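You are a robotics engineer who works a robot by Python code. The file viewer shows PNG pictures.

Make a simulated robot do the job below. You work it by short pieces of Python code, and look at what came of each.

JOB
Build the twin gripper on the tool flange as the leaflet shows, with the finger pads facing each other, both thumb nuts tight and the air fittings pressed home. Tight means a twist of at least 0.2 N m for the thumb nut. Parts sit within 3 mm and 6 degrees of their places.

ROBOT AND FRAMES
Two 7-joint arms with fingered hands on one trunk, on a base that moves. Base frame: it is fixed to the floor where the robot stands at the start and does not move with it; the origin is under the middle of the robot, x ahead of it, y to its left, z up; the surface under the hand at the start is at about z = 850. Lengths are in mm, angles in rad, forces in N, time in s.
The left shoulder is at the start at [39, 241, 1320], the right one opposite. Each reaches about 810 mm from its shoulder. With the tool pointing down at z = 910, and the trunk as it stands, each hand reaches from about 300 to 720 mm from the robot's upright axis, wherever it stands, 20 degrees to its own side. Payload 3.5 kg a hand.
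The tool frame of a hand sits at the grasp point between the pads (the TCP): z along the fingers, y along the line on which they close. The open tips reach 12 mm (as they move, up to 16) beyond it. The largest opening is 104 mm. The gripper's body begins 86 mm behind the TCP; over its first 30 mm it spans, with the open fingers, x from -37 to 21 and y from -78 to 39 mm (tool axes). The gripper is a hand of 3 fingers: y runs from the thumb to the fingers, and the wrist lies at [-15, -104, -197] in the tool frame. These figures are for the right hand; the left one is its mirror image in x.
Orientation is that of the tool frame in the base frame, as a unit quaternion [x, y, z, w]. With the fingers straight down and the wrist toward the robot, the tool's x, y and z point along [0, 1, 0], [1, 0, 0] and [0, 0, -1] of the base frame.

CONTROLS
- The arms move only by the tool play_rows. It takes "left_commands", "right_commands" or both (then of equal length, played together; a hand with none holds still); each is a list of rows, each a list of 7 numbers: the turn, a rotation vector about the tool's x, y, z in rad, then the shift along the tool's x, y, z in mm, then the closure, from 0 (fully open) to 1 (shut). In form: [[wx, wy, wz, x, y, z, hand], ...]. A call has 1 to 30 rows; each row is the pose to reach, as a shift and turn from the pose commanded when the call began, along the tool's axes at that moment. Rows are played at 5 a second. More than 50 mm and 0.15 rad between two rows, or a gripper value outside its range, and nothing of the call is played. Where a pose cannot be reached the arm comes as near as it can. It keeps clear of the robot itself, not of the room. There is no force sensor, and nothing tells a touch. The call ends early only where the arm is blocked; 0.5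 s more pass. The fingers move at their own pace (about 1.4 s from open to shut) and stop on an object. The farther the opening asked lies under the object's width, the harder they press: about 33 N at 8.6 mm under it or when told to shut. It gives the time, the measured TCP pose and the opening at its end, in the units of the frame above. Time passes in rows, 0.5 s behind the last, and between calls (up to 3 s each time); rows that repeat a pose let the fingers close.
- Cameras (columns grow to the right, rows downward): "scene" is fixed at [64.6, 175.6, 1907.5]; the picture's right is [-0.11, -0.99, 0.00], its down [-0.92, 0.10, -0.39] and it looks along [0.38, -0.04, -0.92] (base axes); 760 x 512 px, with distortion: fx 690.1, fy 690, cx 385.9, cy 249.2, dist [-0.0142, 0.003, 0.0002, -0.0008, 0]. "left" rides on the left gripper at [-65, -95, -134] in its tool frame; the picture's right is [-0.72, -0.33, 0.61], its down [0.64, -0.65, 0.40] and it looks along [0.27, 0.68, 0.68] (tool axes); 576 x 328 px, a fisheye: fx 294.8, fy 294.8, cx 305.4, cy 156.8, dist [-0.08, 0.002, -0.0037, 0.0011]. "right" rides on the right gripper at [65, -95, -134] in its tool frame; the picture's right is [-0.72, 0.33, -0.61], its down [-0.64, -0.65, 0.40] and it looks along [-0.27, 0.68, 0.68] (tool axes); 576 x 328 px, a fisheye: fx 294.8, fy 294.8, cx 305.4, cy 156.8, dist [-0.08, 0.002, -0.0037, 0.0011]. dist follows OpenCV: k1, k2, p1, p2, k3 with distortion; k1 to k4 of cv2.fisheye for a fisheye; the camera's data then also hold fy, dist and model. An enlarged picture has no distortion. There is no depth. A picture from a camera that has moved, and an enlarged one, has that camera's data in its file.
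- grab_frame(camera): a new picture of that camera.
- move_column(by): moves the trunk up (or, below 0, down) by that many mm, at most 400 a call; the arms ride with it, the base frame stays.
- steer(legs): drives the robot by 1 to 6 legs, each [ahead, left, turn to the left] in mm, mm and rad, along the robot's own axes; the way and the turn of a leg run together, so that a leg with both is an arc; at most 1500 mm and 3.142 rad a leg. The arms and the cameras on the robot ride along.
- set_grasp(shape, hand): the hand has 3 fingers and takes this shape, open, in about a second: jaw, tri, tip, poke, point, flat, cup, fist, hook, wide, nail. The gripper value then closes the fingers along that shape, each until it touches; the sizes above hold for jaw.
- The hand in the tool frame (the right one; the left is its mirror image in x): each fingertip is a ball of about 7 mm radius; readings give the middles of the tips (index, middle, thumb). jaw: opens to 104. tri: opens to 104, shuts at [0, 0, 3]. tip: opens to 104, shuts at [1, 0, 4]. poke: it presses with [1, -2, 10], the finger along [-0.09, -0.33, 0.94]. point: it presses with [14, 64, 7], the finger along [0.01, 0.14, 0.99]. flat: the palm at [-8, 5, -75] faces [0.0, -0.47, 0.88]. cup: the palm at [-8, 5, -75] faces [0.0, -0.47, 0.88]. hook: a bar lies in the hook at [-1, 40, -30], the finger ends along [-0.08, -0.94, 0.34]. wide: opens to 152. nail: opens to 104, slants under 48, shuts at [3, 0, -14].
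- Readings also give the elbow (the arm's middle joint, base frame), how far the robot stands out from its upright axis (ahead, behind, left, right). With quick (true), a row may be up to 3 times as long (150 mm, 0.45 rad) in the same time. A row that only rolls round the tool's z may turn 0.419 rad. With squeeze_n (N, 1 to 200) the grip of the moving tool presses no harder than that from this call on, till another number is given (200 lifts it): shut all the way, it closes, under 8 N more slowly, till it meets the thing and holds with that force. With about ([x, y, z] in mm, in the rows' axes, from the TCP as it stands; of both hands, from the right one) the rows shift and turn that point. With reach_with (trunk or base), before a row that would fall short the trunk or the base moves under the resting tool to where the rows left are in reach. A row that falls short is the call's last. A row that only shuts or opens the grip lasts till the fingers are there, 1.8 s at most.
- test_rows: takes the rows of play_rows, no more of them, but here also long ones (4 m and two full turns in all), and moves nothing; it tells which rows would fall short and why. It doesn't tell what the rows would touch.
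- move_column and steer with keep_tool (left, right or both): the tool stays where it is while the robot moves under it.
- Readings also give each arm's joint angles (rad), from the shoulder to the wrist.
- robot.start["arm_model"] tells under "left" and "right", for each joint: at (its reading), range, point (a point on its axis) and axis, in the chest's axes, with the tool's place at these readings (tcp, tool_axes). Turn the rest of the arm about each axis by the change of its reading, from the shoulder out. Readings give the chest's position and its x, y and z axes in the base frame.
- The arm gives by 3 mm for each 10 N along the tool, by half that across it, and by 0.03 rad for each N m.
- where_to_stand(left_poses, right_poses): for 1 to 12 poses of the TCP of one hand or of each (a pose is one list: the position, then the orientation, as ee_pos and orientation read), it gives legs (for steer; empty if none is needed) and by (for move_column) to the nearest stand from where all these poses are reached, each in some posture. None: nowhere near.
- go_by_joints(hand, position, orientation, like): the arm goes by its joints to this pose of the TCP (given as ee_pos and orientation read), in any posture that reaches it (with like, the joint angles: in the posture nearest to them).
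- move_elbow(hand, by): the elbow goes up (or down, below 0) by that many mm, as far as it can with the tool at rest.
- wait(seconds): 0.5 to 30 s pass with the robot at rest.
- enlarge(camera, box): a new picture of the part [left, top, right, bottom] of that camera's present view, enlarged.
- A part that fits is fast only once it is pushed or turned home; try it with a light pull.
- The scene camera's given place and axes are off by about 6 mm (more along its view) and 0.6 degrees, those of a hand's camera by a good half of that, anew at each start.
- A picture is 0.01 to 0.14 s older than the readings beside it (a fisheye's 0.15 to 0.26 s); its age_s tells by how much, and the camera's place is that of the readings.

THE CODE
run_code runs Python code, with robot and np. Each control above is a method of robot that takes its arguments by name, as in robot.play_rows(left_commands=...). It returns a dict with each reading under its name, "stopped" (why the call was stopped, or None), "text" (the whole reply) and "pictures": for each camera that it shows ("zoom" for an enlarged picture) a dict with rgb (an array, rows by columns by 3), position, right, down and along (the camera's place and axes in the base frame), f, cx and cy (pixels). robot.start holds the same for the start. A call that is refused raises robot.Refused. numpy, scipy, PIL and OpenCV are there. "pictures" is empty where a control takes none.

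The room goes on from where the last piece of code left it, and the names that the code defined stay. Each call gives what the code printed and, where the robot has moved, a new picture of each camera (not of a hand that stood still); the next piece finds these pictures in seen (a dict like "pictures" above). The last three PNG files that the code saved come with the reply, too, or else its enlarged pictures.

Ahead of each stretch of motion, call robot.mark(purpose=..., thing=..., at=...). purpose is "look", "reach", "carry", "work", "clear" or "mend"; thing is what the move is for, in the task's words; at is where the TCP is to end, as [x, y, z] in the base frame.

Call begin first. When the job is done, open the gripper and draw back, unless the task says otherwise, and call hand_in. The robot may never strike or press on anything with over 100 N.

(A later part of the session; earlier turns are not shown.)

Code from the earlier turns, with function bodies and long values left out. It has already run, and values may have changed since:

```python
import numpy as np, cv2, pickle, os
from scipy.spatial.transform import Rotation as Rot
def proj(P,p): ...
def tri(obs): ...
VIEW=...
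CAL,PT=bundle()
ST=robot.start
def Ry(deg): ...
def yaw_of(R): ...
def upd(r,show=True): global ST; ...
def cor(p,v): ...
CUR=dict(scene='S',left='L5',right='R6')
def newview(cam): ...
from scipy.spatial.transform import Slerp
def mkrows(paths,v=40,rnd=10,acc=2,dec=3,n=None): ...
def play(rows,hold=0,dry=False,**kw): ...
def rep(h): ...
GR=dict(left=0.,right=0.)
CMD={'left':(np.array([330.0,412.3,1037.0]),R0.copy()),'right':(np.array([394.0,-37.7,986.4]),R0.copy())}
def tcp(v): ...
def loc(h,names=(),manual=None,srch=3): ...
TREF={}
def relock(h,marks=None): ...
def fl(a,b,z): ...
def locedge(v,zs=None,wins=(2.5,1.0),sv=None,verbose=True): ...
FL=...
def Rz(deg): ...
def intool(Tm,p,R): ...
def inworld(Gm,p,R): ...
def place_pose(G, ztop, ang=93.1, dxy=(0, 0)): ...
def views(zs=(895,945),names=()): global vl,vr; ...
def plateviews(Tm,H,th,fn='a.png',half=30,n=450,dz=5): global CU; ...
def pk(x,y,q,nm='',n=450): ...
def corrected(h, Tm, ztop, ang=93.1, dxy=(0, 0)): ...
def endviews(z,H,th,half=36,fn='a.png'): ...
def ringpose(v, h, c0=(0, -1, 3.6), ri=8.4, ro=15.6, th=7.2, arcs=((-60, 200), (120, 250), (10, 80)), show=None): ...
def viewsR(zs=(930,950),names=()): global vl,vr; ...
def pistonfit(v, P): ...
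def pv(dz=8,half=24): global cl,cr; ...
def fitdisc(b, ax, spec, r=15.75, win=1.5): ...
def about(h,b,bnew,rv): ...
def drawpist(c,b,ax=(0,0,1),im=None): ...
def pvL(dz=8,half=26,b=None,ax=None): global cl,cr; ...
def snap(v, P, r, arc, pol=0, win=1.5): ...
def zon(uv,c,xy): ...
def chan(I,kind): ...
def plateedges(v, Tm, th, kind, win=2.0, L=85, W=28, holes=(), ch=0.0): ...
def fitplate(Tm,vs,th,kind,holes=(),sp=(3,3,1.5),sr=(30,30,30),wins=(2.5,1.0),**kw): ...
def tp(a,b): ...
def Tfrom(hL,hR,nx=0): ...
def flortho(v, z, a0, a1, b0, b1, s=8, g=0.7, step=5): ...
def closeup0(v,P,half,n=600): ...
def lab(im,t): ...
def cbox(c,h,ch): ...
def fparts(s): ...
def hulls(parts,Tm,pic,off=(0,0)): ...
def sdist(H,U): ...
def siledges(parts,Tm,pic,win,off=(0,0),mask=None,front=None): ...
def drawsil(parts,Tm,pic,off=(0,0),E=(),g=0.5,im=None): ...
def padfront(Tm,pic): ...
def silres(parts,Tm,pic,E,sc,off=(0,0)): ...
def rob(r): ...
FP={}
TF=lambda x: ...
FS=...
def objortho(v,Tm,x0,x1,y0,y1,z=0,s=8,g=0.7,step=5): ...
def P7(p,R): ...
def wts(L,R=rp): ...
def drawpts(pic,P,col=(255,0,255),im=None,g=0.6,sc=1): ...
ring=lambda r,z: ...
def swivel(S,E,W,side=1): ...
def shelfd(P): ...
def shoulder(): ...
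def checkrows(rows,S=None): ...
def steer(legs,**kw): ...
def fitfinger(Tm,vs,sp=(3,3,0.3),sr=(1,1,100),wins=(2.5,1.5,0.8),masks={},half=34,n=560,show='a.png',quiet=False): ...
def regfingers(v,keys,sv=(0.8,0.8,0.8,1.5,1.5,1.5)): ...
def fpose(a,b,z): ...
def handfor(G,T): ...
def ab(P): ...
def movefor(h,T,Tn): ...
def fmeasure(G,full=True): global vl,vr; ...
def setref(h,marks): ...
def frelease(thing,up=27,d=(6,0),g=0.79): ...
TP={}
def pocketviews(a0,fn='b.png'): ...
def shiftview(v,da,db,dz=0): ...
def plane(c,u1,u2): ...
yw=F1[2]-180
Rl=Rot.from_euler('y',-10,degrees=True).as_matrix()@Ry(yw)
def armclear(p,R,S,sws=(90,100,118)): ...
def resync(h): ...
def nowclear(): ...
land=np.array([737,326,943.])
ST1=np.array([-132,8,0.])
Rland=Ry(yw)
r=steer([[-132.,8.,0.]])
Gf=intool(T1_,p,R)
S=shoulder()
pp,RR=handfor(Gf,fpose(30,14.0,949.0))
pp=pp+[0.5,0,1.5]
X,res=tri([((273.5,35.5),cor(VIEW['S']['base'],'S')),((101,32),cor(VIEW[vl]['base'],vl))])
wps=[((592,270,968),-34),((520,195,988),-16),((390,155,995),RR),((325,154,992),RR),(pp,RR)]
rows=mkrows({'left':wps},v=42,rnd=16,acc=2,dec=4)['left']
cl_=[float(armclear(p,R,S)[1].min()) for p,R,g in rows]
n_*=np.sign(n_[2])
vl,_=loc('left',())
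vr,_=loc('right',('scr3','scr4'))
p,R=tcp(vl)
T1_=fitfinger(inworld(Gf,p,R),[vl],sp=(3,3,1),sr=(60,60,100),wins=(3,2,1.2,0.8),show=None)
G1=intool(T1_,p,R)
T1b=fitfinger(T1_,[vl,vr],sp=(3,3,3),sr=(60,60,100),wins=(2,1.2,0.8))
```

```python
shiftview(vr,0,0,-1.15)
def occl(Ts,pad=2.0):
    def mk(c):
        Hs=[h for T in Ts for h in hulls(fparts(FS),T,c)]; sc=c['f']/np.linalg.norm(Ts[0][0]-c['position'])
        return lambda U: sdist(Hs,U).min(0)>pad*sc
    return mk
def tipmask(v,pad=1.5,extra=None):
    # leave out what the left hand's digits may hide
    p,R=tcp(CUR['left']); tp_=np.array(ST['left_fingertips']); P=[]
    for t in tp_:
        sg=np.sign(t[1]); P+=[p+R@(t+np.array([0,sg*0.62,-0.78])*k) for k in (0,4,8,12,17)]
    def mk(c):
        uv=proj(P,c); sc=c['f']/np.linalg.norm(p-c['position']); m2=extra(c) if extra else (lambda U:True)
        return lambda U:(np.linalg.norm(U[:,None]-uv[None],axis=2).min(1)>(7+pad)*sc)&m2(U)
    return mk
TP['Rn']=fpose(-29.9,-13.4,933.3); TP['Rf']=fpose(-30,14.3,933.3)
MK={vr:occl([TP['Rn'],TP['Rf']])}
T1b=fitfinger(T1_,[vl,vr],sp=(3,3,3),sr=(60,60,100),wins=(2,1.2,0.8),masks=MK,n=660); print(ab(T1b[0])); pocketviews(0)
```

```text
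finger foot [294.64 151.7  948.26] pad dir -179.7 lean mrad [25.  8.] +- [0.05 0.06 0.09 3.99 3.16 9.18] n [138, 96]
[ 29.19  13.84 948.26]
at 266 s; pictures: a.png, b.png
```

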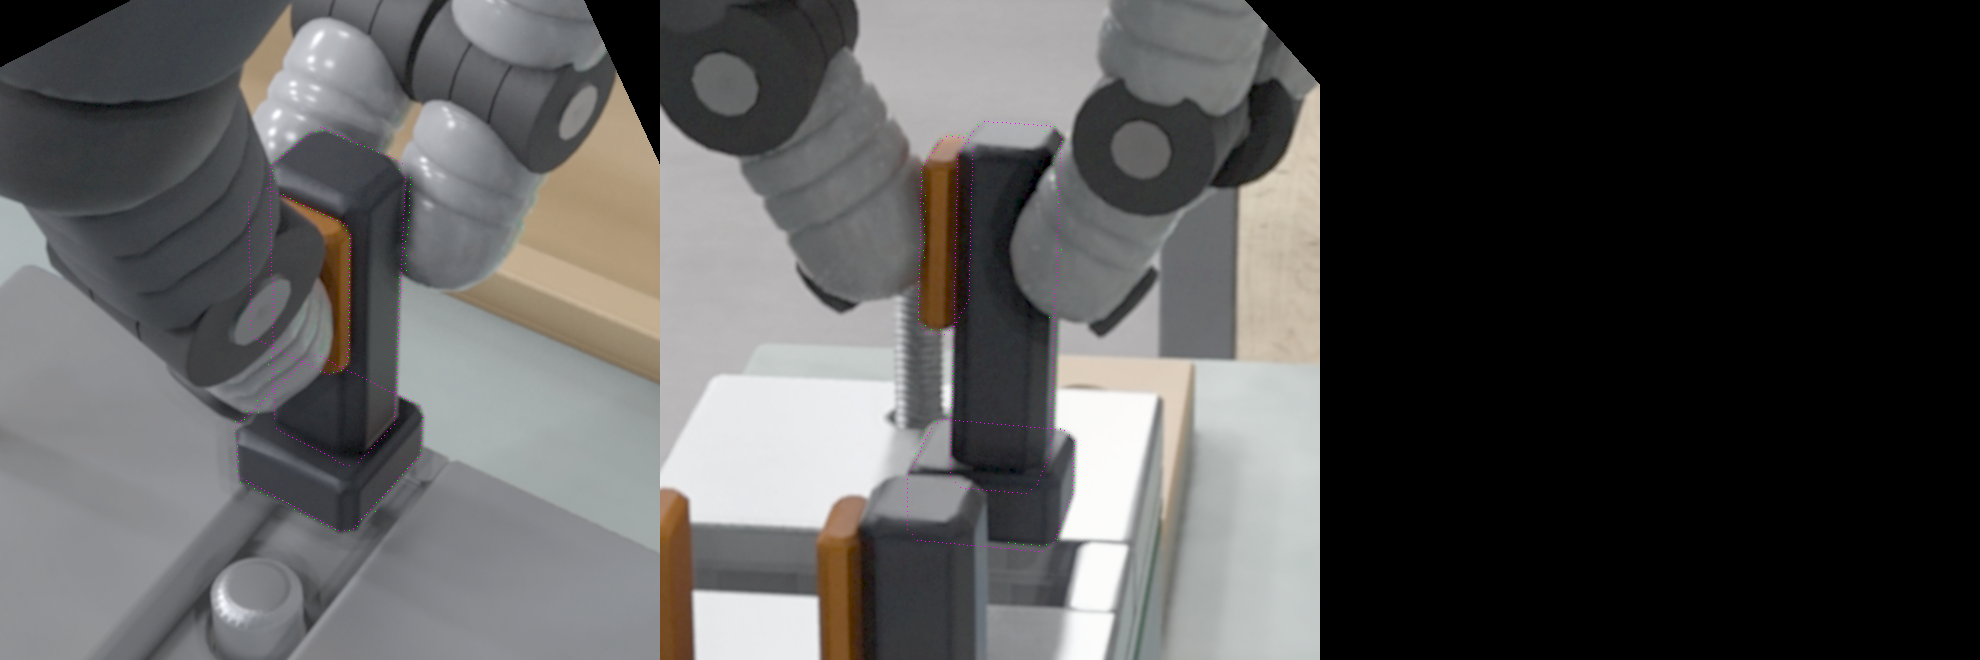

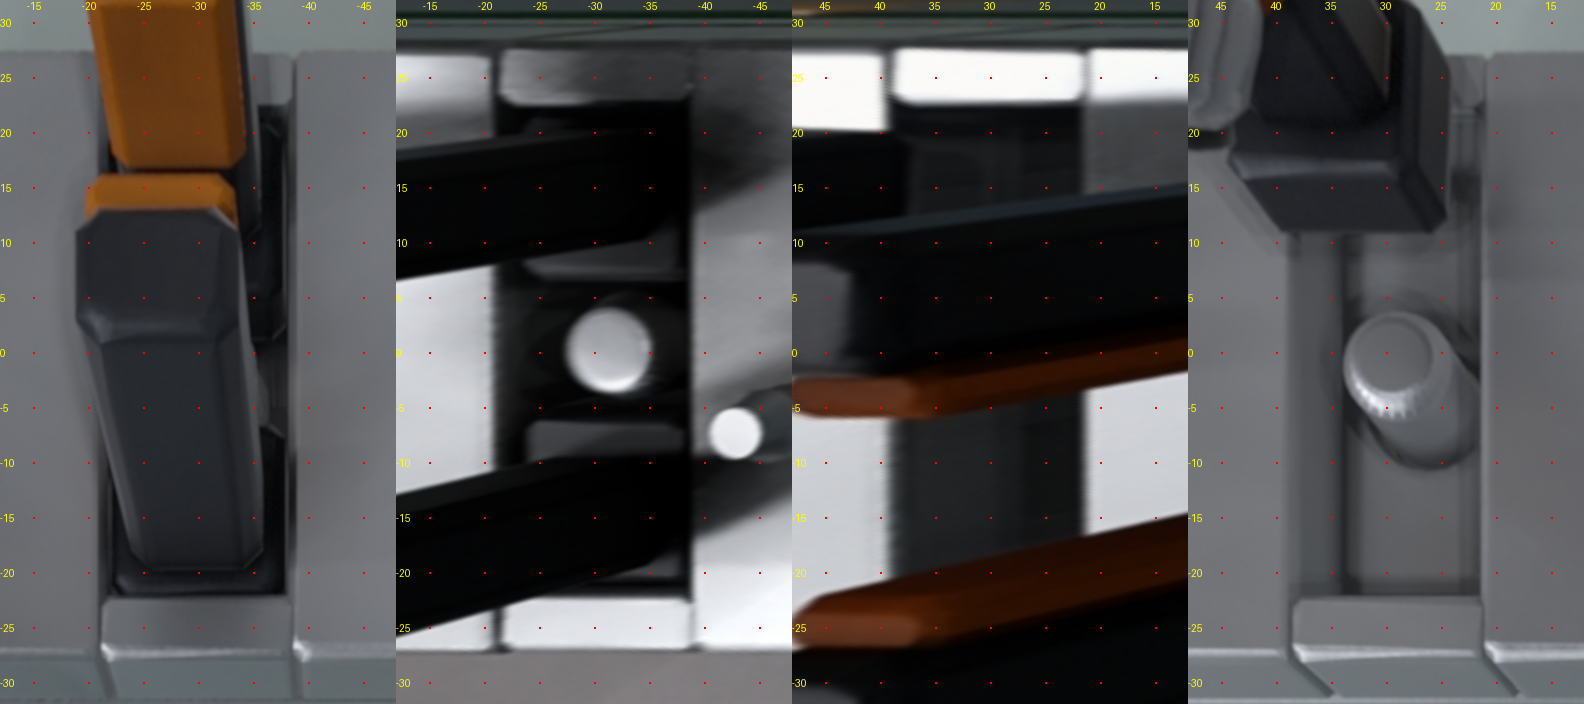

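```python
setref('right',TREF['right'][1])
def fmeasure(G,occ=()):
    global vl,vr
    vl,_=loc('left',()); locedge(vl,(947,957),verbose=False); vr=relock('right'); p,R=tcp(vl)
    T=fitfinger(inworld(G,p,R),[vl],sp=(3,3,1),sr=(60,60,100),wins=(2.5,1.5,0.8),show=None,quiet=True)
    T=fitfinger(T,[vl,vr],sp=(3,3,3),sr=(60,60,100),wins=(2,1.2,0.8),masks={vr:occl([TP[k] for k in occ])} if occ else {}); G=intool(T,p,R)
    print('foot a,b,z',ab(T[0]),'in tool',G[0],'axis',(G[1][:,2]*1000).round(),'tcp-cmd',p-CMD['left'][0]); return T,G
p,R=tcp(vl); Gf=intool(T1b,p,R)
pa,Ra=movefor('left',T1b,fpose(30.3,13.6,944.4)); g=GR['left']; p0=CMD['left'][0]
play({'left':[(p0+(pa-p0)*[0.6,0.6,0.3],Ra,g),(pa,Ra,g)]},hold=1)
T1b,Gf=fmeasure(Gf,('Rn','Rf')); pocketviews(0)
```

```text
t=266.5 left pos [291.1 153.2 981.7] err [-0.14 -0.52  0.14] rot err mrad [-0.84 -1.83 -2.44] yaw 5.3 gap 8.0 
   tips [[-9.7, 12.4, 4.0], [9.1, 12.0, 3.1], [-0.1, -11.2, 3.0]] elbow [270.6, 375.1, 1281.1] q [1.972, 0.319, -2.002, 2.466, 0.911, -1.702, 2.271] chest [-37.8, 63.6, 1213.6]
R159 match [0.98, 0.97, 0.97] shift [ 0.11 -0.2  -0.08 -0.25 -0.09 -0.03] rms 0.19
finger foot [296.13 153.4  945.05] pad dir -175.8 lean mrad [-58. -45.] +- [0.05 0.06 0.08 3.63 3.16 8.4 ] n [131, 101]
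foot a,b,z [ 30.81  15.42 945.05] in tool [-1.84  0.53 35.62] axis [  29.   63. -998.] tcp-cmd [ 0.02 -1.39 -1.19]
at 267 s; pictures: scene, left, a.png, b.png
```

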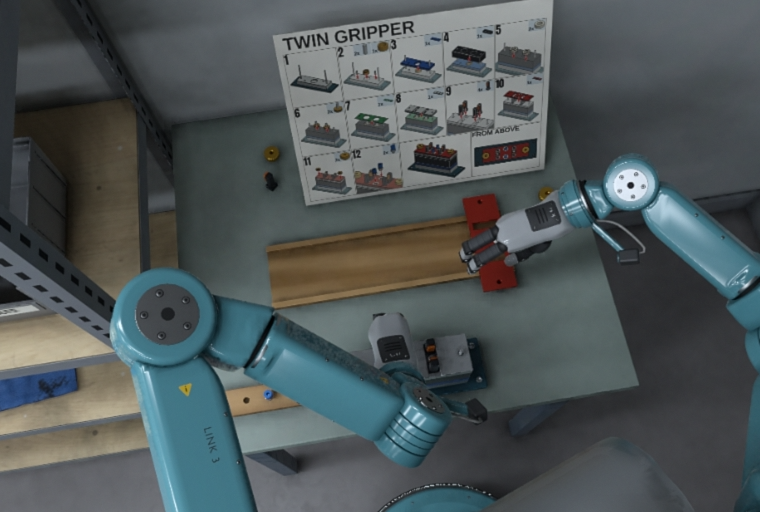

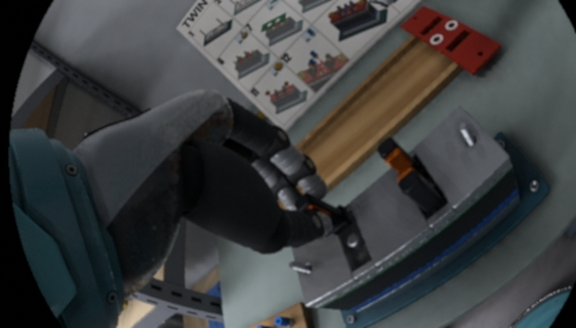

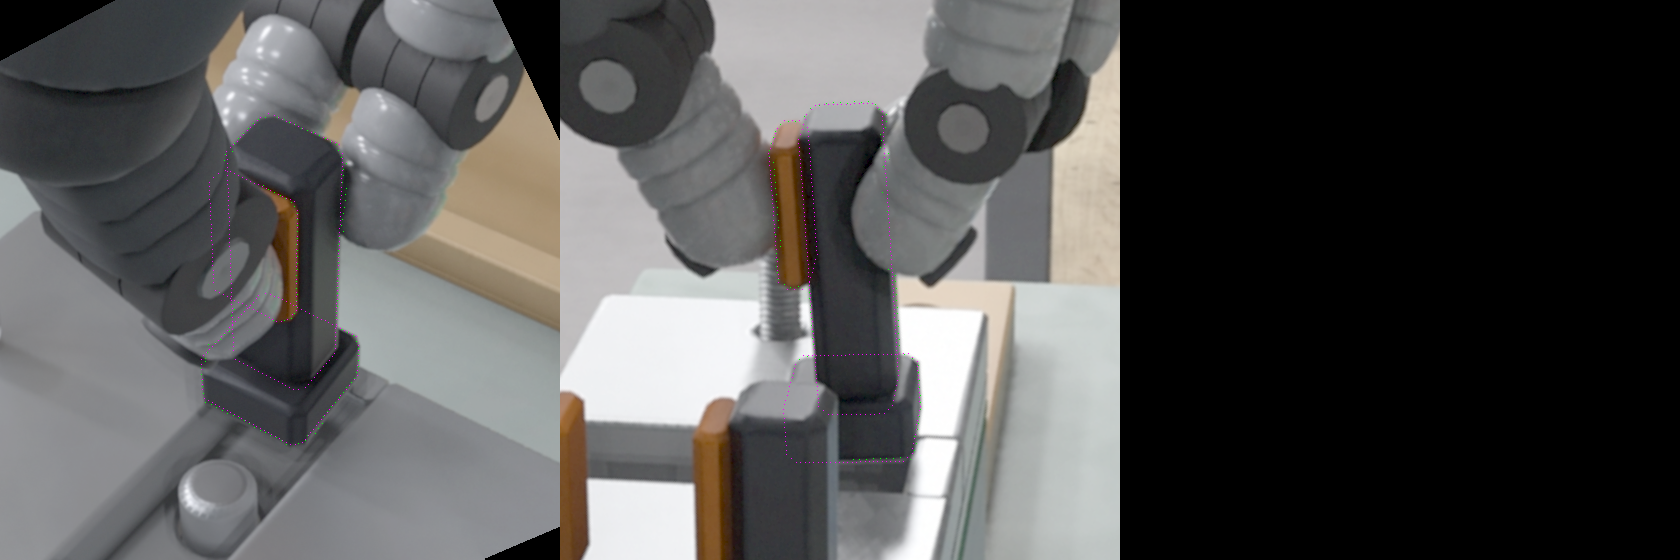

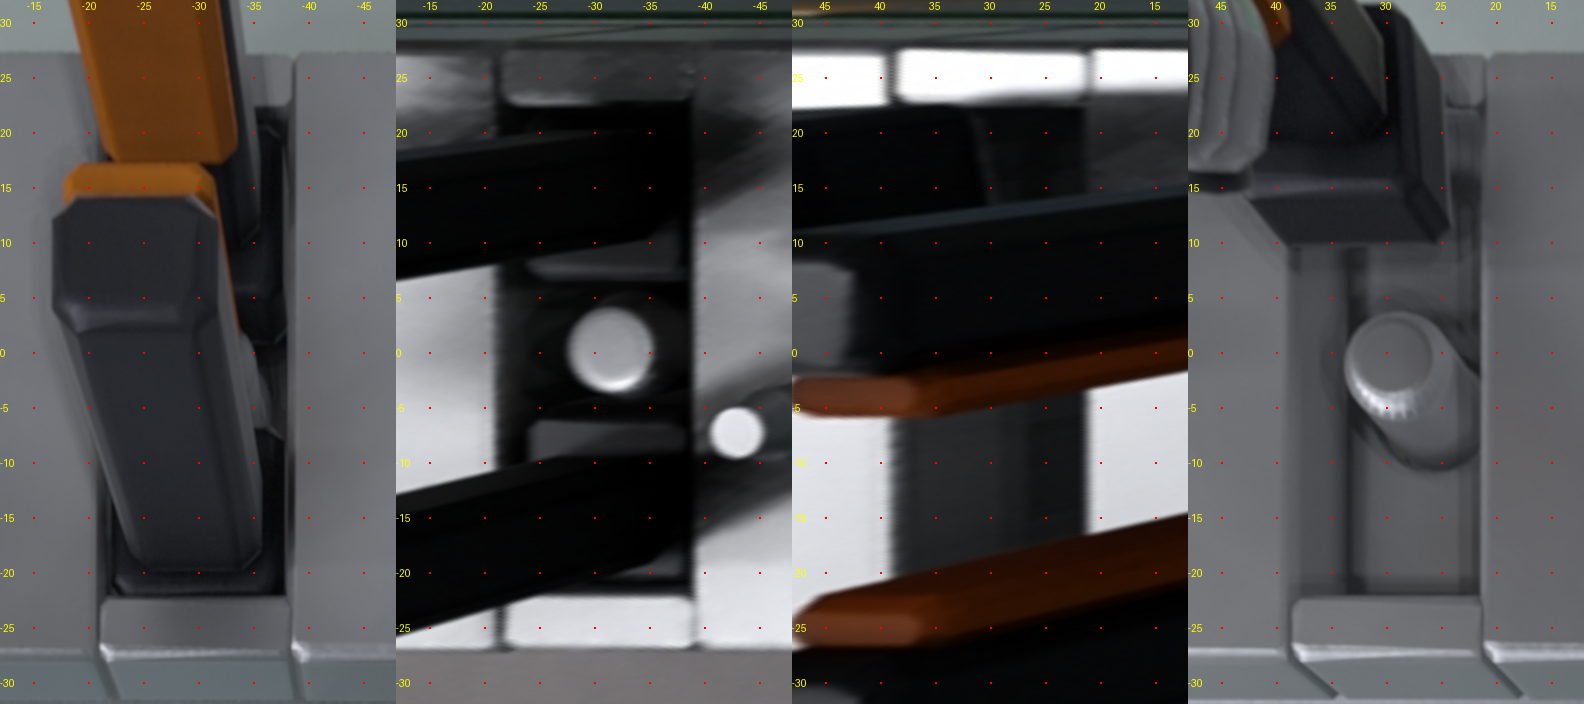

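```python
r=robot.wait(seconds=0.5); upd(r,False); rep('left')
T1b,Gf=fmeasure(Gf,('Rn','Rf'))
```

```text
t=267.0 left pos [290.9 153.1 981.8] err [-0.34 -0.62  0.24] rot err mrad [-2.18 -3.3  -2.58] yaw 5.3 gap 8.0 
   tips [[-9.7, 12.4, 4.0], [9.1, 12.0, 3.1], [-0.1, -11.2, 3.0]] elbow [270.6, 375.1, 1281.1] q [1.972, 0.319, -2.002, 2.468, 0.911, -1.702, 2.271] chest [-37.8, 63.5, 1213.6]
R161 match [0.98, 0.97, 0.97] shift [-0.03  0.15  0.03  0.14  0.08 -0.09] rms 0.19
finger foot [295.9  153.76 944.75] pad dir -176.1 lean mrad [-56. -47.] +- [0.05 0.06 0.08 3.64 3.16 8.38] n [130, 104]
foot a,b,z [ 31.19  15.21 944.75] in tool [-1.8   0.57 35.68] axis [  29.   64. -998.] tcp-cmd [-0.26 -1.14 -1.43]
at 267 s; pictures: scene, a.png
```

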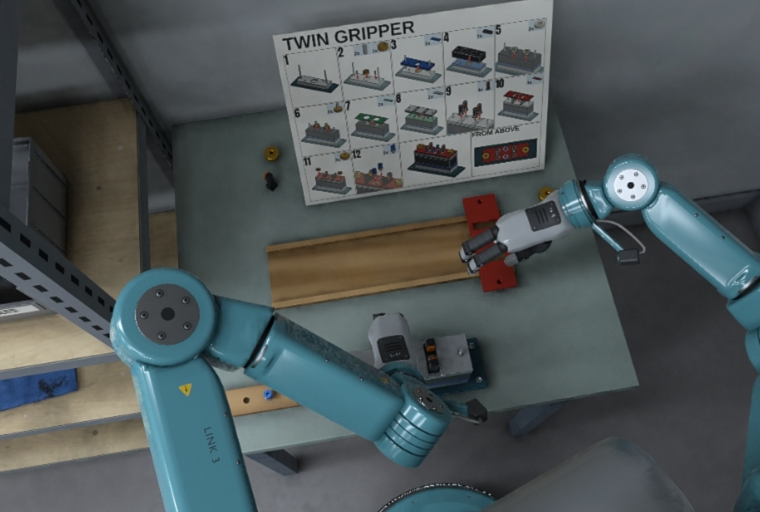

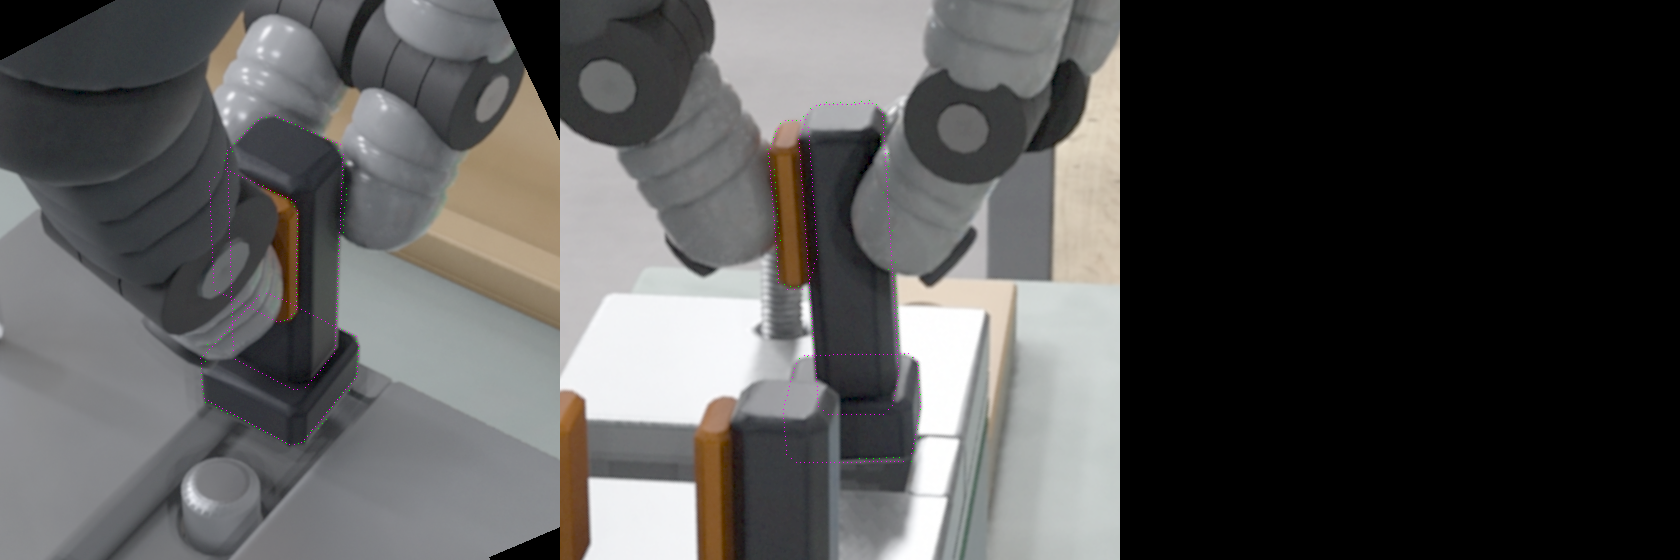

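```python
pa,Ra=movefor('left',T1b,fpose(30.3,13.6,944.2)); g=GR['left']; p0=CMD['left'][0]
Rm_=Slerp([0,1],Rot.from_matrix([CMD['left'][1],Ra]))(0.5).as_matrix()
play({'left':[((p0+pa)/2,Rm_,g),(pa,Ra,g)]},hold=1)
T1b,Gf=fmeasure(Gf,('Rn','Rf')); pocketviews(0)
```

```text
t=267.7 left pos [291.9 153.4 980.1] err [ 0.21 -1.05 -1.14] rot err mrad [ 1.21 -6.23 -3.07] yaw 4.7 gap 8.0 
   tips [[-9.7, 12.4, 4.0], [9.1, 12.0, 3.1], [-0.1, -11.2, 3.0]] elbow [263.4, 396.4, 1277.7] q [1.972, 0.391, -1.988, 2.47, 0.916, -1.621, 2.215] chest [-37.8, 63.6, 1213.6]
R163 match [0.98, 0.97, 0.97] shift [-0.01  0.15  0.12  0.2   0.1  -0.09] rms 0.28
finger foot [294.27 153.44 943.94] pad dir -177.0 lean mrad [ -7. -13.] +- [0.05 0.06 0.09 3.98 3.19 8.56] n [129, 99]
foot a,b,z [ 30.95  13.56 943.94] in tool [-1.92  0.37 35.32] axis [  26.   60. -998.] tcp-cmd [-0.23 -0.7  -2.04]
at 268 s; pictures: scene, left, a.png, b.png
```

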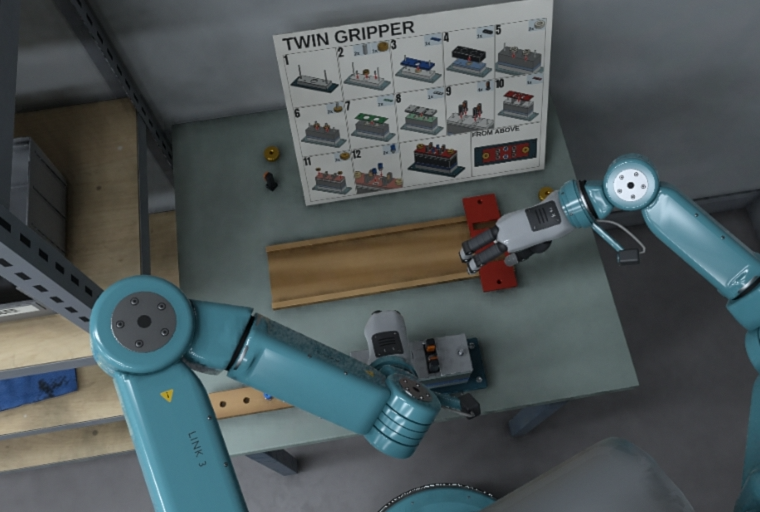

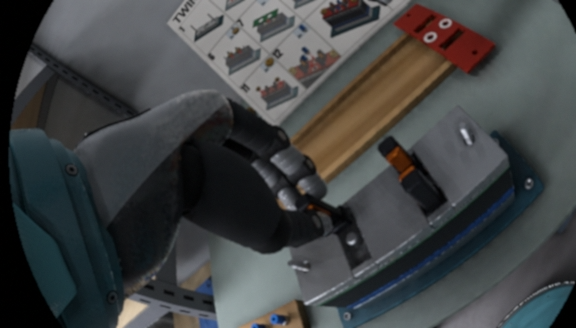

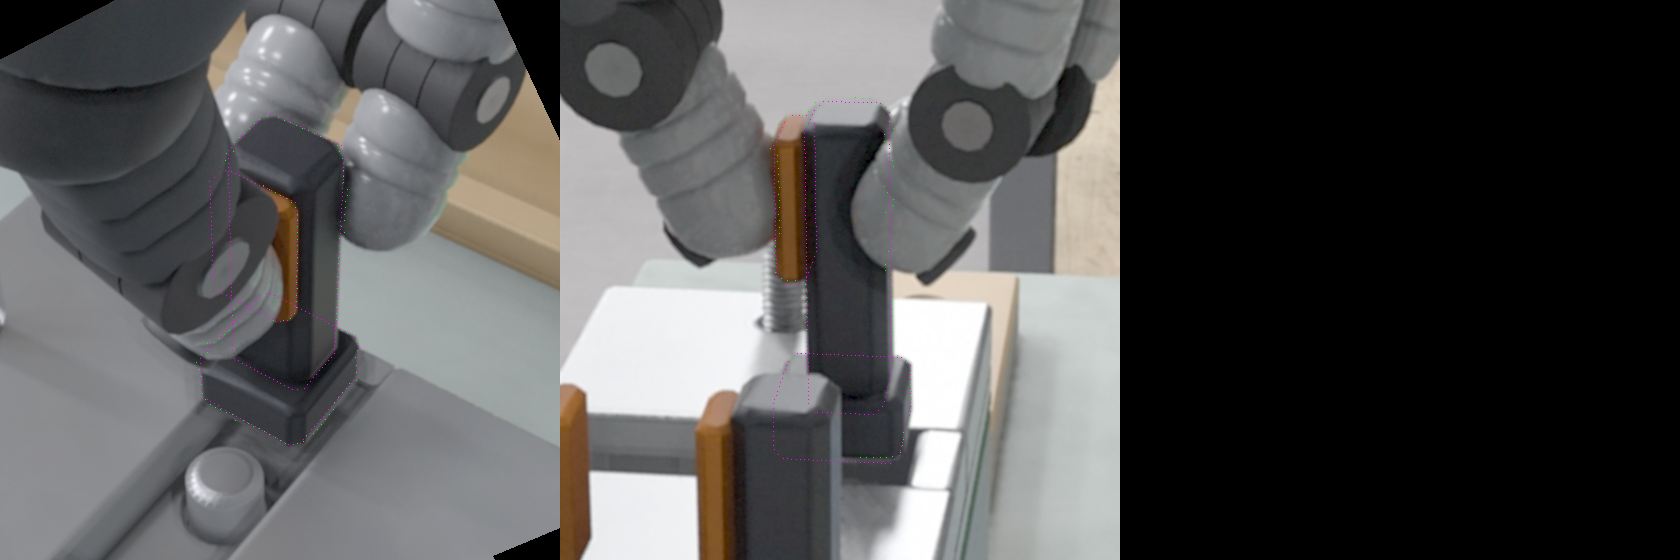

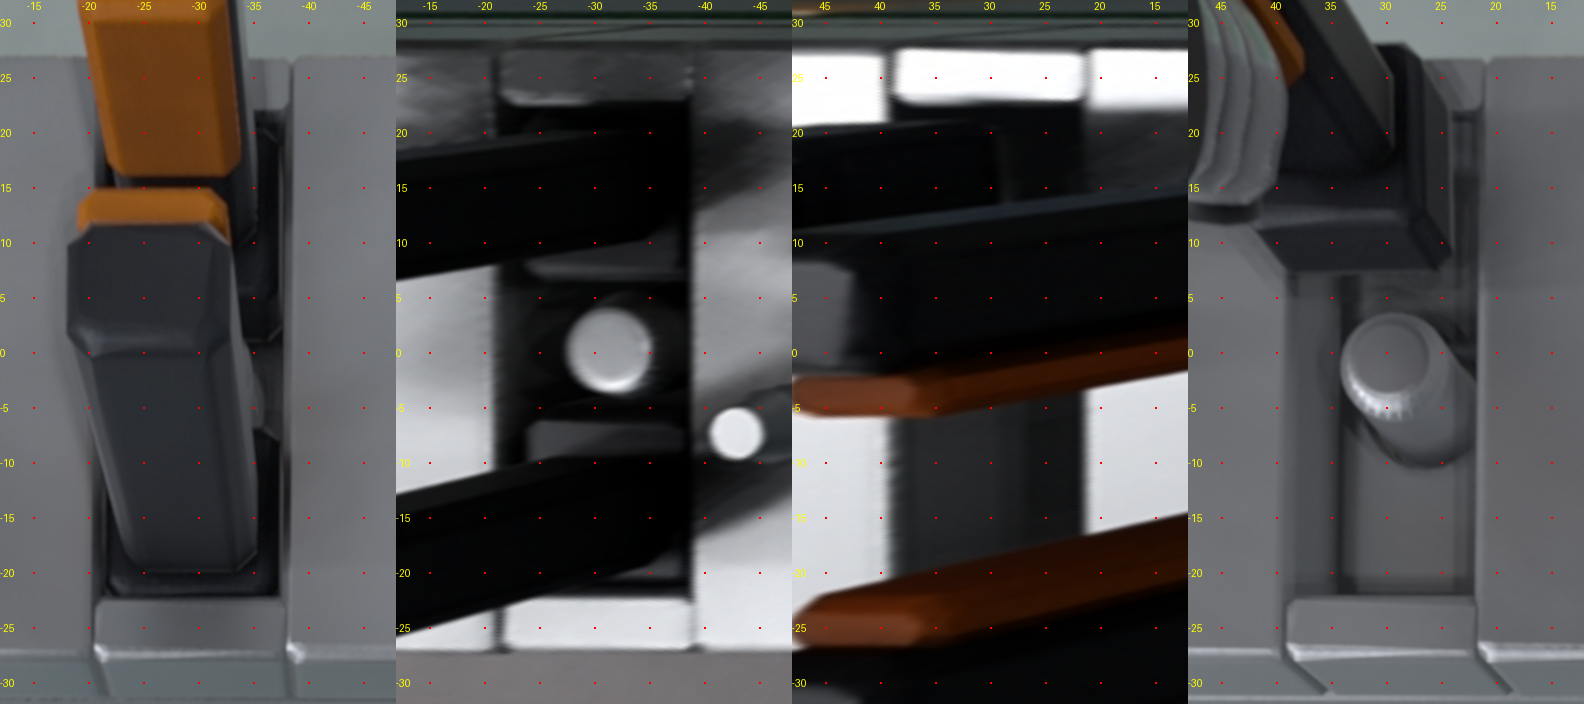

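```python
p0,Ra=CMD['left']; g=GR['left']; pa=p0-0.4*FL['u']+0.15*FL['w']
play({'left':[(pa+[0,0,-dz],Ra,g) for dz in (0.8,2.2,4,5.5)]},hold=1)
T1b,Gf=fmeasure(Gf,('Rn','Rf'))
```

```text
t=268.9 left pos [291.2 153.3 975.1] err [-0.66 -0.76 -0.64] rot err mrad [ 4.15 -8.94 -3.03] yaw 4.7 gap 8.6 
   tips [[-9.7, 12.4, 4.0], [8.5, 12.6, 4.3], [-0.7, -10.2, 2.5]] elbow [262.3, 394.9, 1277.2] q [1.958, 0.389, -2.002, 2.466, 0.894, -1.621, 2.22] chest [-37.8, 63.5, 1213.6]
R165 match [0.98, 0.96, 0.97] shift [ 0.02 -0.2  -0.06 -0.23 -0.    0.04] rms 0.28
finger foot [293.89 152.3  937.35] pad dir -176.8 lean mrad [50. 46.] +- [0.06 0.06 0.1  4.08 3.67 9.46] n [135, 78]
foot a,b,z [ 29.83  13.13 937.35] in tool [-2.72  0.   36.68] axis [  75.  119. -990.] tcp-cmd [-0.49 -0.47 -1.73]
at 269 s; pictures: scene, left, a.png
```

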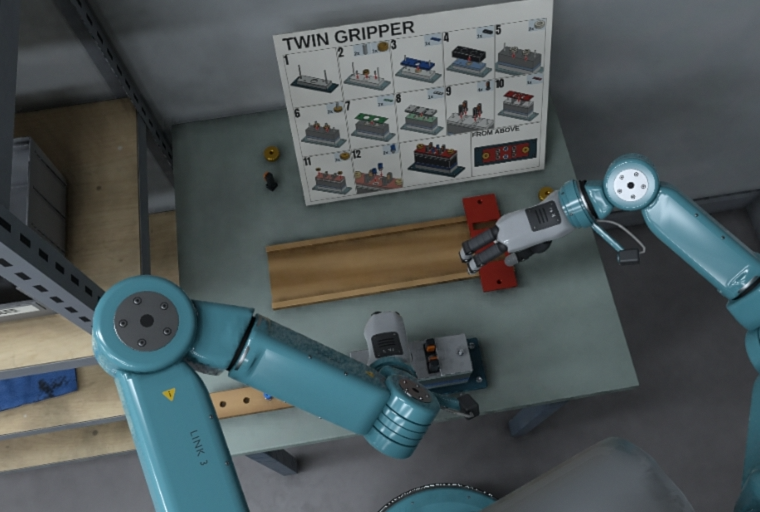

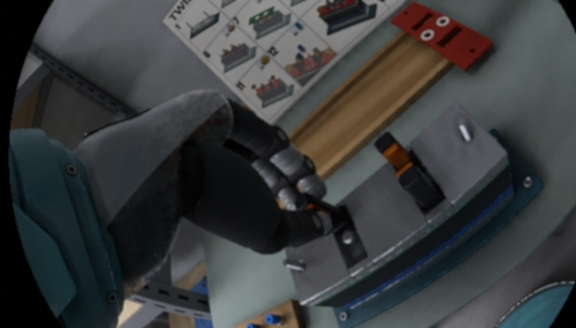

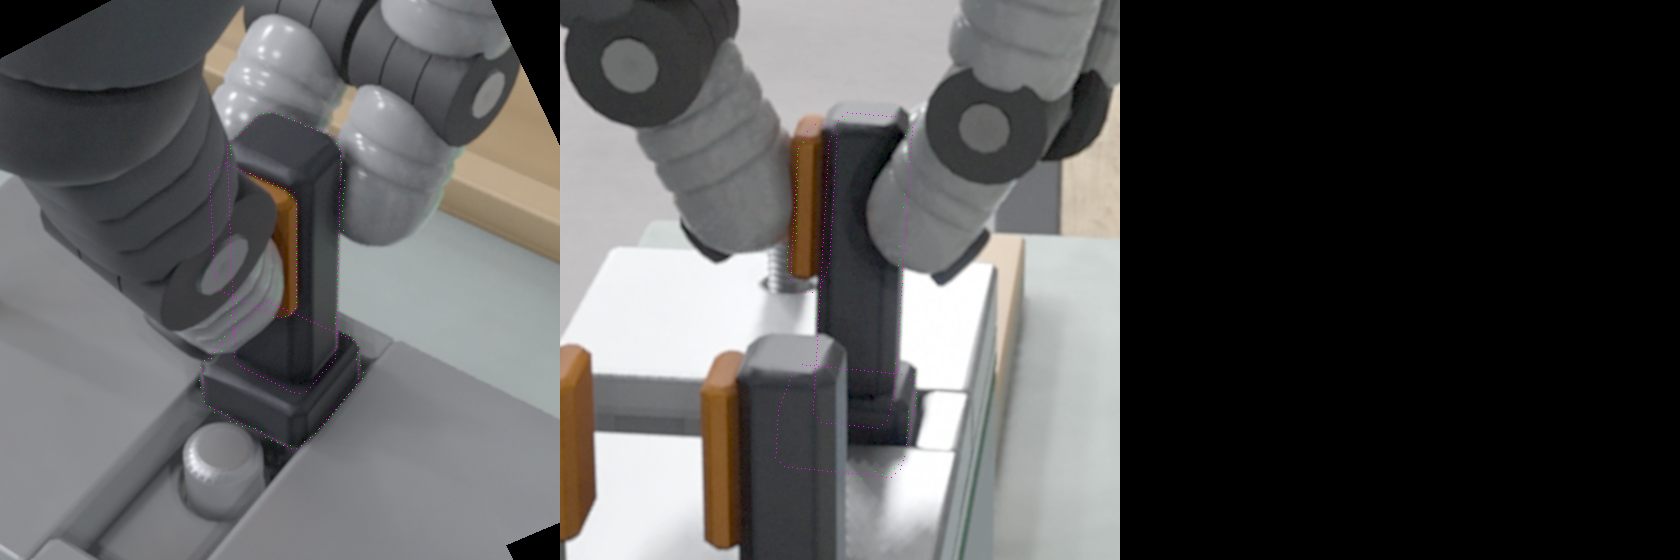

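```python
p0,Rc=CMD['left']; g=GR['left']; o=-0.8*FL['u']-1.0*FL['w']
play({'left':[(p0+o*f+[0,0,-dz],Rc,g) for f,dz in ((0.6,1.3),(1,3.2),(1,5.0))]})
frelease('third finger',d=(6,0),g=0.79)
vl,_=loc('left',()); locedge(vl,(947,957)); vr=relock('right')
T_=fitfinger(fpose(30,13.5,933.3),[vl,vr],sp=(2,2,2),sr=(20,20,60),wins=(2,1.2,0.8),masks={vr:occl([TP['Rn'],TP['Rf']])}); print(ab(T_[0])); TP['Lf']=T_
```

```text
t=269.8 left pos [291.  152.2 970.6] err [ 0.09 -1.01 -0.14] rot err mrad [ 1.33 -9.05 -3.12] yaw 4.7 gap 8.7 
   tips [[-9.7, 12.4, 4.0], [8.5, 12.6, 4.3], [-0.7, -10.2, 2.5]] elbow [265.2, 392.4, 1270.0] q [1.944, 0.38, -2.011, 2.461, 0.878, -1.627, 2.229] chest [-37.9, 63.5, 1213.6]
t=272.7 left pos [296.9 154.  998. ] err [-0.01  0.79  0.26] rot err mrad [ 3.72 -0.51 -0.06] yaw 4.7 gap 21.8 
   tips [[-9.8, 17.9, 4.4], [9.5, 18.8, 4.0], [0.1, -18.7, 3.0]] elbow [259.1, 400.8, 1292.4] q [2.04, 0.414, -1.946, 2.466, 1.0, -1.599, 2.175] chest [-35.7, 63.6, 1207.2]
L166 e [-0.8   0.86  0.45 -2.32  4.18 -1.3 ] tcp [295.72 153.76 995.45] tcp-cmd [-1.19  0.55 -2.3 ] rot [-0.48  4.05 -0.5 ]
     long1:1:-0.73 short1:1:0.10 long-1:10:0.17 short-1:10:-0.10 stud1:10:0.00 stud1:10:-0.69 stud-1:10:0.54 stud-1:10:0.04
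R167 match [0.98, 0.96, 0.97] shift [-0.39  0.1   0.28  0.25  0.33  0.27] rms 0.16
finger foot [294.9  153.96 933.3 ] pad dir -177.6 lean mrad [-35. -52.] +- [ 0.06  0.07  0.1   4.21  4.41 11.77] n [143, 84]
[ 31.44  14.23 933.3 ]
at 273 s; pictures: scene, left, a.png
```

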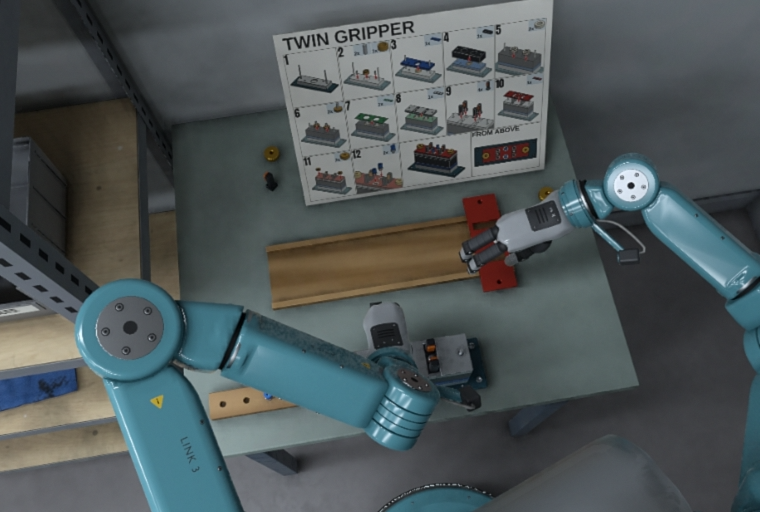

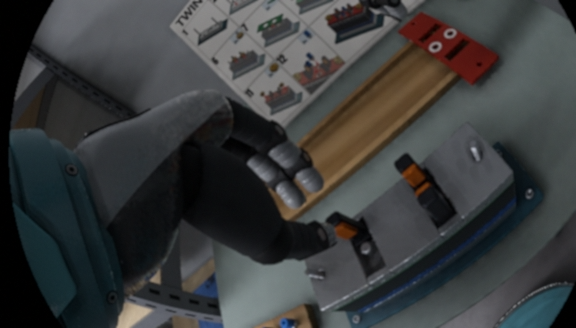

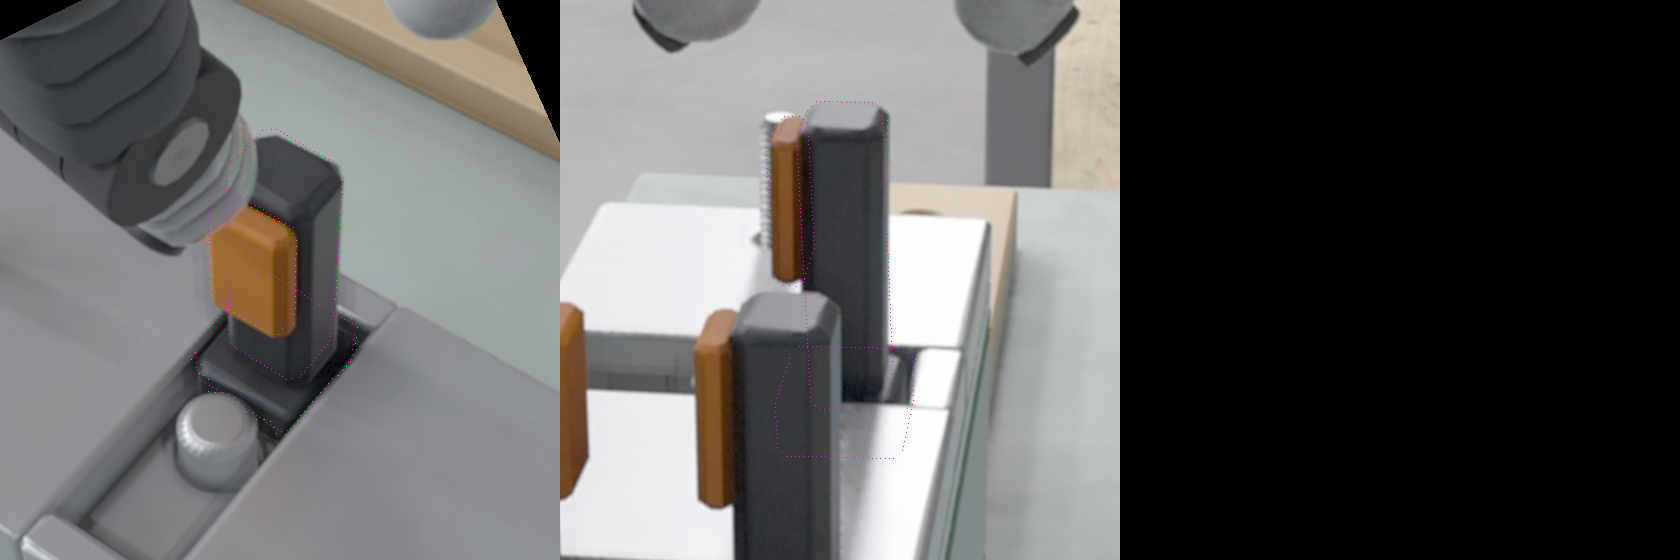

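```python
def above(T,zf=12.0,extra=None):
    def mk(c):
        H=hulls([cbox([0,0,(zf-4)/2],[8.2,8.2,(zf+4)/2],0.3)],T,c); m2=extra(c) if extra else (lambda U:True)
        return lambda U:(sdist(H,U)[0]>0)&m2(U)
    return mk
def fitset(T,vs,occ={},sr=(30,30,60),show='a.png'):
    ms={v:above(T,extra=occl([TP[k] for k in occ[v]]) if v in occ else None) for v in vs}
    T=fitfinger(T,vs,sp=(2,2,2),sr=sr,wins=(1.8,1.0,0.7),masks=ms,show=show); print('   a,b,z',ab(T[0]),'at mid post',ab(T[0]+25*T[1][:,2])); return T
T_=fitset(fpose(30.3,13.5,933.3),[vl,vr],{vr:('Rn','Rf')})
_=fitset(fpose(-30,14.2,933.3),[vl,vr],{vl:('Rn',)},show='b.png'); _=fitset(fpose(-30,-13.4,933.3),[vl,vr],show='c.png')
```

```text
finger foot [294.16 152.69 932.4 ] pad dir -179.1 lean mrad [-7. -9.] +- [ 0.07  0.13  0.14 10.26  6.27 13.44] n [68, 70]
   a,b,z [ 30.21  13.41 932.4 ] at mid post [ 29.99  13.24 957.4 ]
finger foot [298.    92.44 932.73] pad dir -175.2 lean mrad [-8. 13.] +- [ 0.08  0.12  0.12  8.09  6.   10.57] n [71, 76]
   a,b,z [-30.16  13.99 932.73] at mid post [-29.81  13.82 957.73]
finger foot [270.41  91.09 933.02] pad dir 1.3 lean mrad [-5.  6.] +- [ 0.12  0.3   0.09 16.64  8.72 13.33] n [37, 106]
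   a,b,z [-30.02 -13.64 933.02] at mid post [-29.86 -13.75 958.02]
at 273 s; pictures: a.png, b.png, c.png
```

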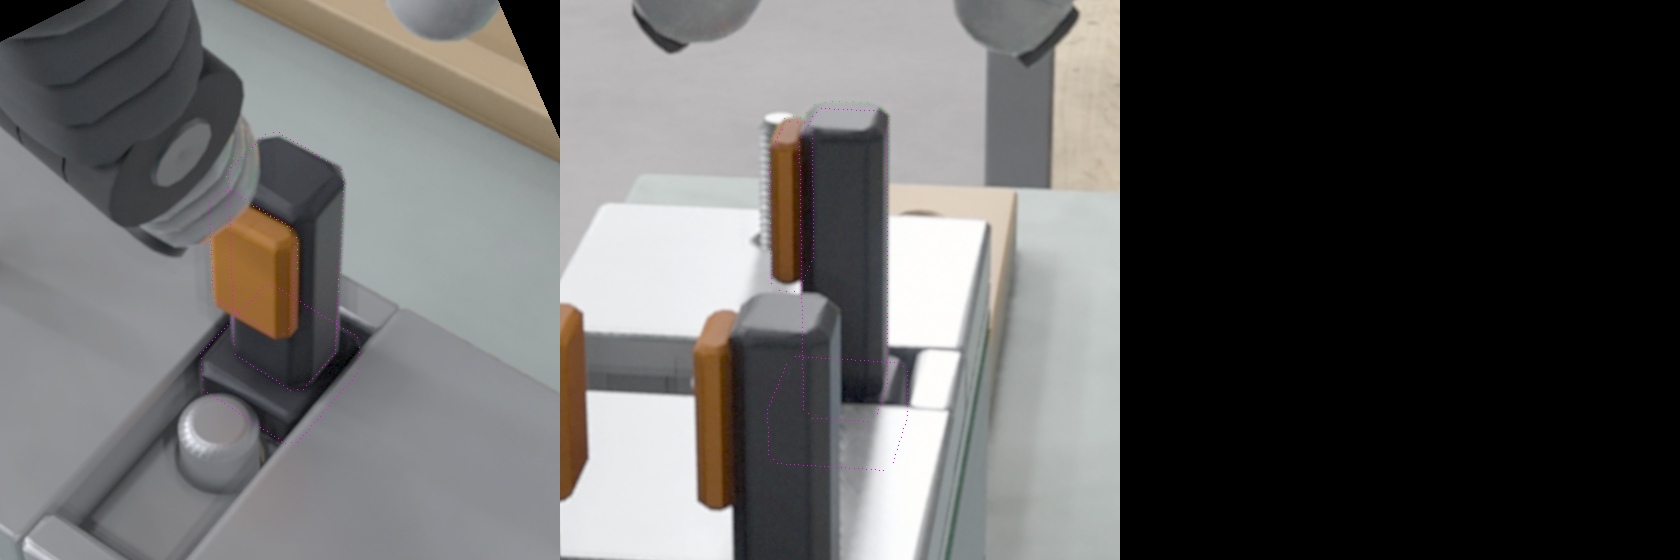

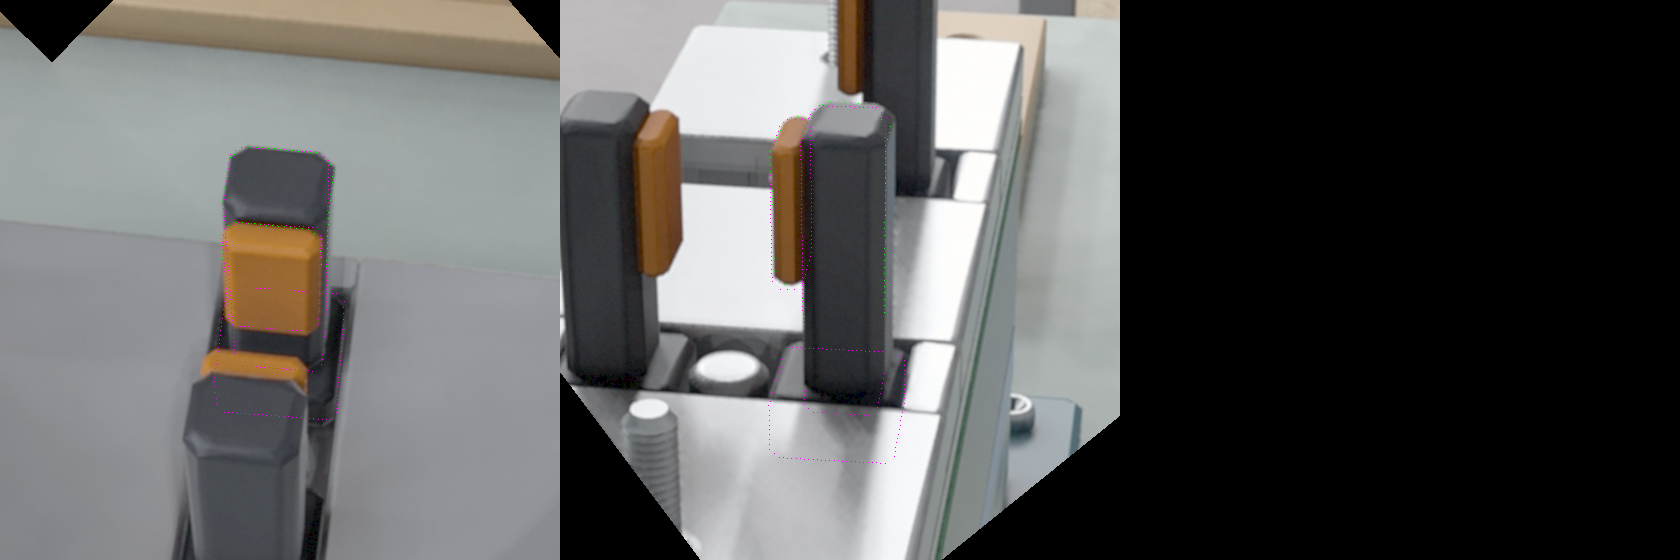

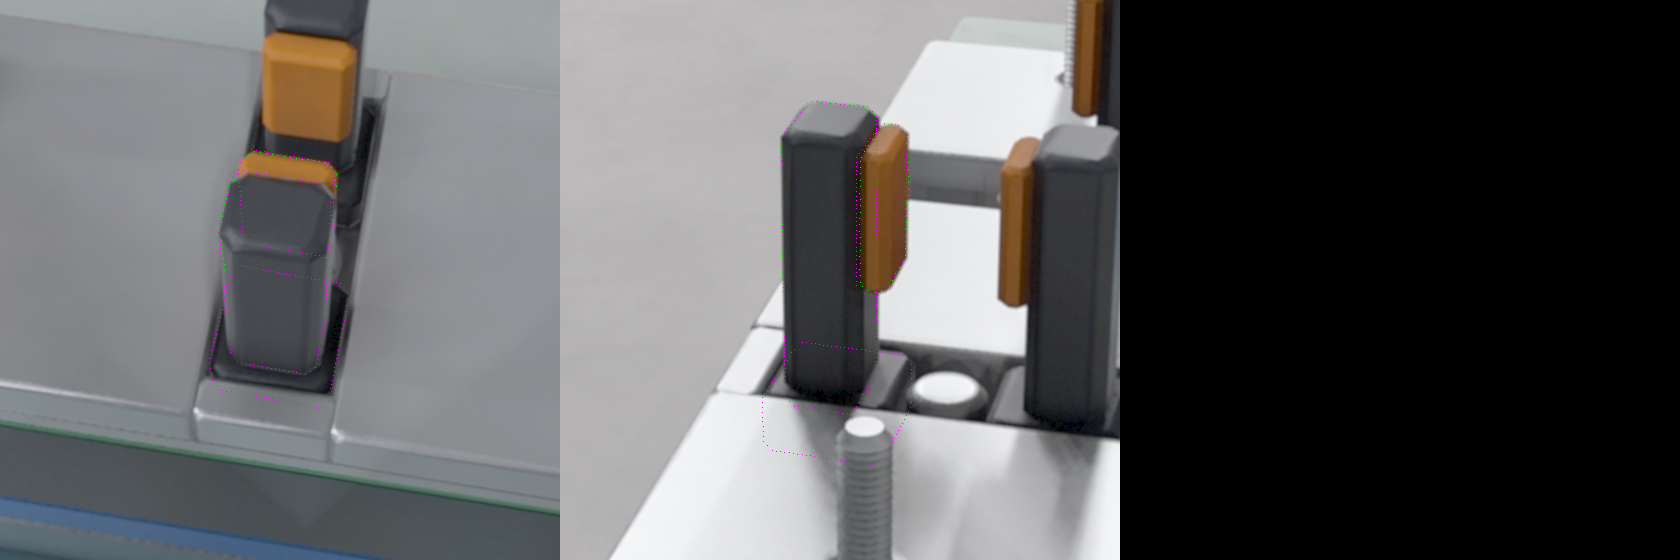

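```python
TP['Lf']=fpose(30.1,13.3,933.2); TP['Rf']=fpose(-29.9,13.9,933.2); TP['Rn']=fpose(-29.9,-13.6,933.2)
S=shoulder(); S[2]=1207.; print(S); F2=np.r_[FP['f2'][:2],47.3]; yw=F2[2]-90
pl,Rpl=handfor((np.array([-0.3,0,35.8]),Ry(yw).T@Rz(47.3)),fpose(30,-13.5,949.))
for st in [(38,0),(38,-15),(45,-15),(52,0),(52,-15),(52,-30),(58,-30)]:
    S1=S+[*st,0]
    print(st,'f2 hover',armclear(np.r_[F2[:2],908.],Ry(yw),S1),'grip',round(armclear(np.r_[F2[:2],885.6],Ry(yw),S1)[0]),'nutL',armclear(np.array([698,316,885.]),Ry(0),S1),round(armclear(np.array([698,316,864.]),Ry(0),S1)[0]),'place',round(armclear(pl,Rpl,S1)[0]),'elbow now',armclear(CMD['left'][0]+[*st,0],CMD['left'][1],S1)[1])
```

```text
[ -15.06  304.03 1207.  ]
(38, 0) f2 hover (np.float64(566.6328231082824), array([21., 22., 29.])) grip 571 nutL (np.float64(584.6992840576664), array([119., 119., 122.])) 590 place 260 elbow now [45. 49. 77.]
(38, -15) f2 hover (np.float64(569.4138634599087), array([32., 32., 39.])) grip 574 nutL (np.float64(585.5845133502588), array([125., 125., 127.])) 590 place 257 elbow now [59. 63. 91.]
(45, -15) f2 hover (np.float64(562.6706102817411), array([21., 22., 30.])) grip 567 nutL (np.float64(578.7657159042834), array([ 98.,  99., 104.])) 584 place 250 elbow now [56. 61. 88.]
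(52, 0) f2 hover (np.float64(553.0848865885206), array([ 3.,  4., 13.])) grip 558 nutL (np.float64(571.0449334672572), array([74., 75., 82.])) 576 place 246 elbow now [40. 45. 72.]
(52, -15) f2 hover (np.float64(555.9337041854129), array([13., 13., 22.])) grip 560 nutL (np.float64(571.951296472642), array([81., 82., 89.])) 577 place 244 elbow now [54. 59. 86.]
(52, -30) f2 hover (np.float64(559.1705241927473), array([22., 23., 31.])) grip 564 nutL (np.float64(573.2488596018728), array([89., 90., 97.])) 578 place 242 elbow now [ 69.  74. 101.]
(58, -30) f2 hover (np.float64(553.4350048984803), array([16., 16., 25.])) grip 558 nutL (np.float64(567.4248817530404), array([79., 80., 87.])) 572 place 236 elbow now [68. 73. 99.]
at 273 s; pictures: none, as the robot has not moved
```

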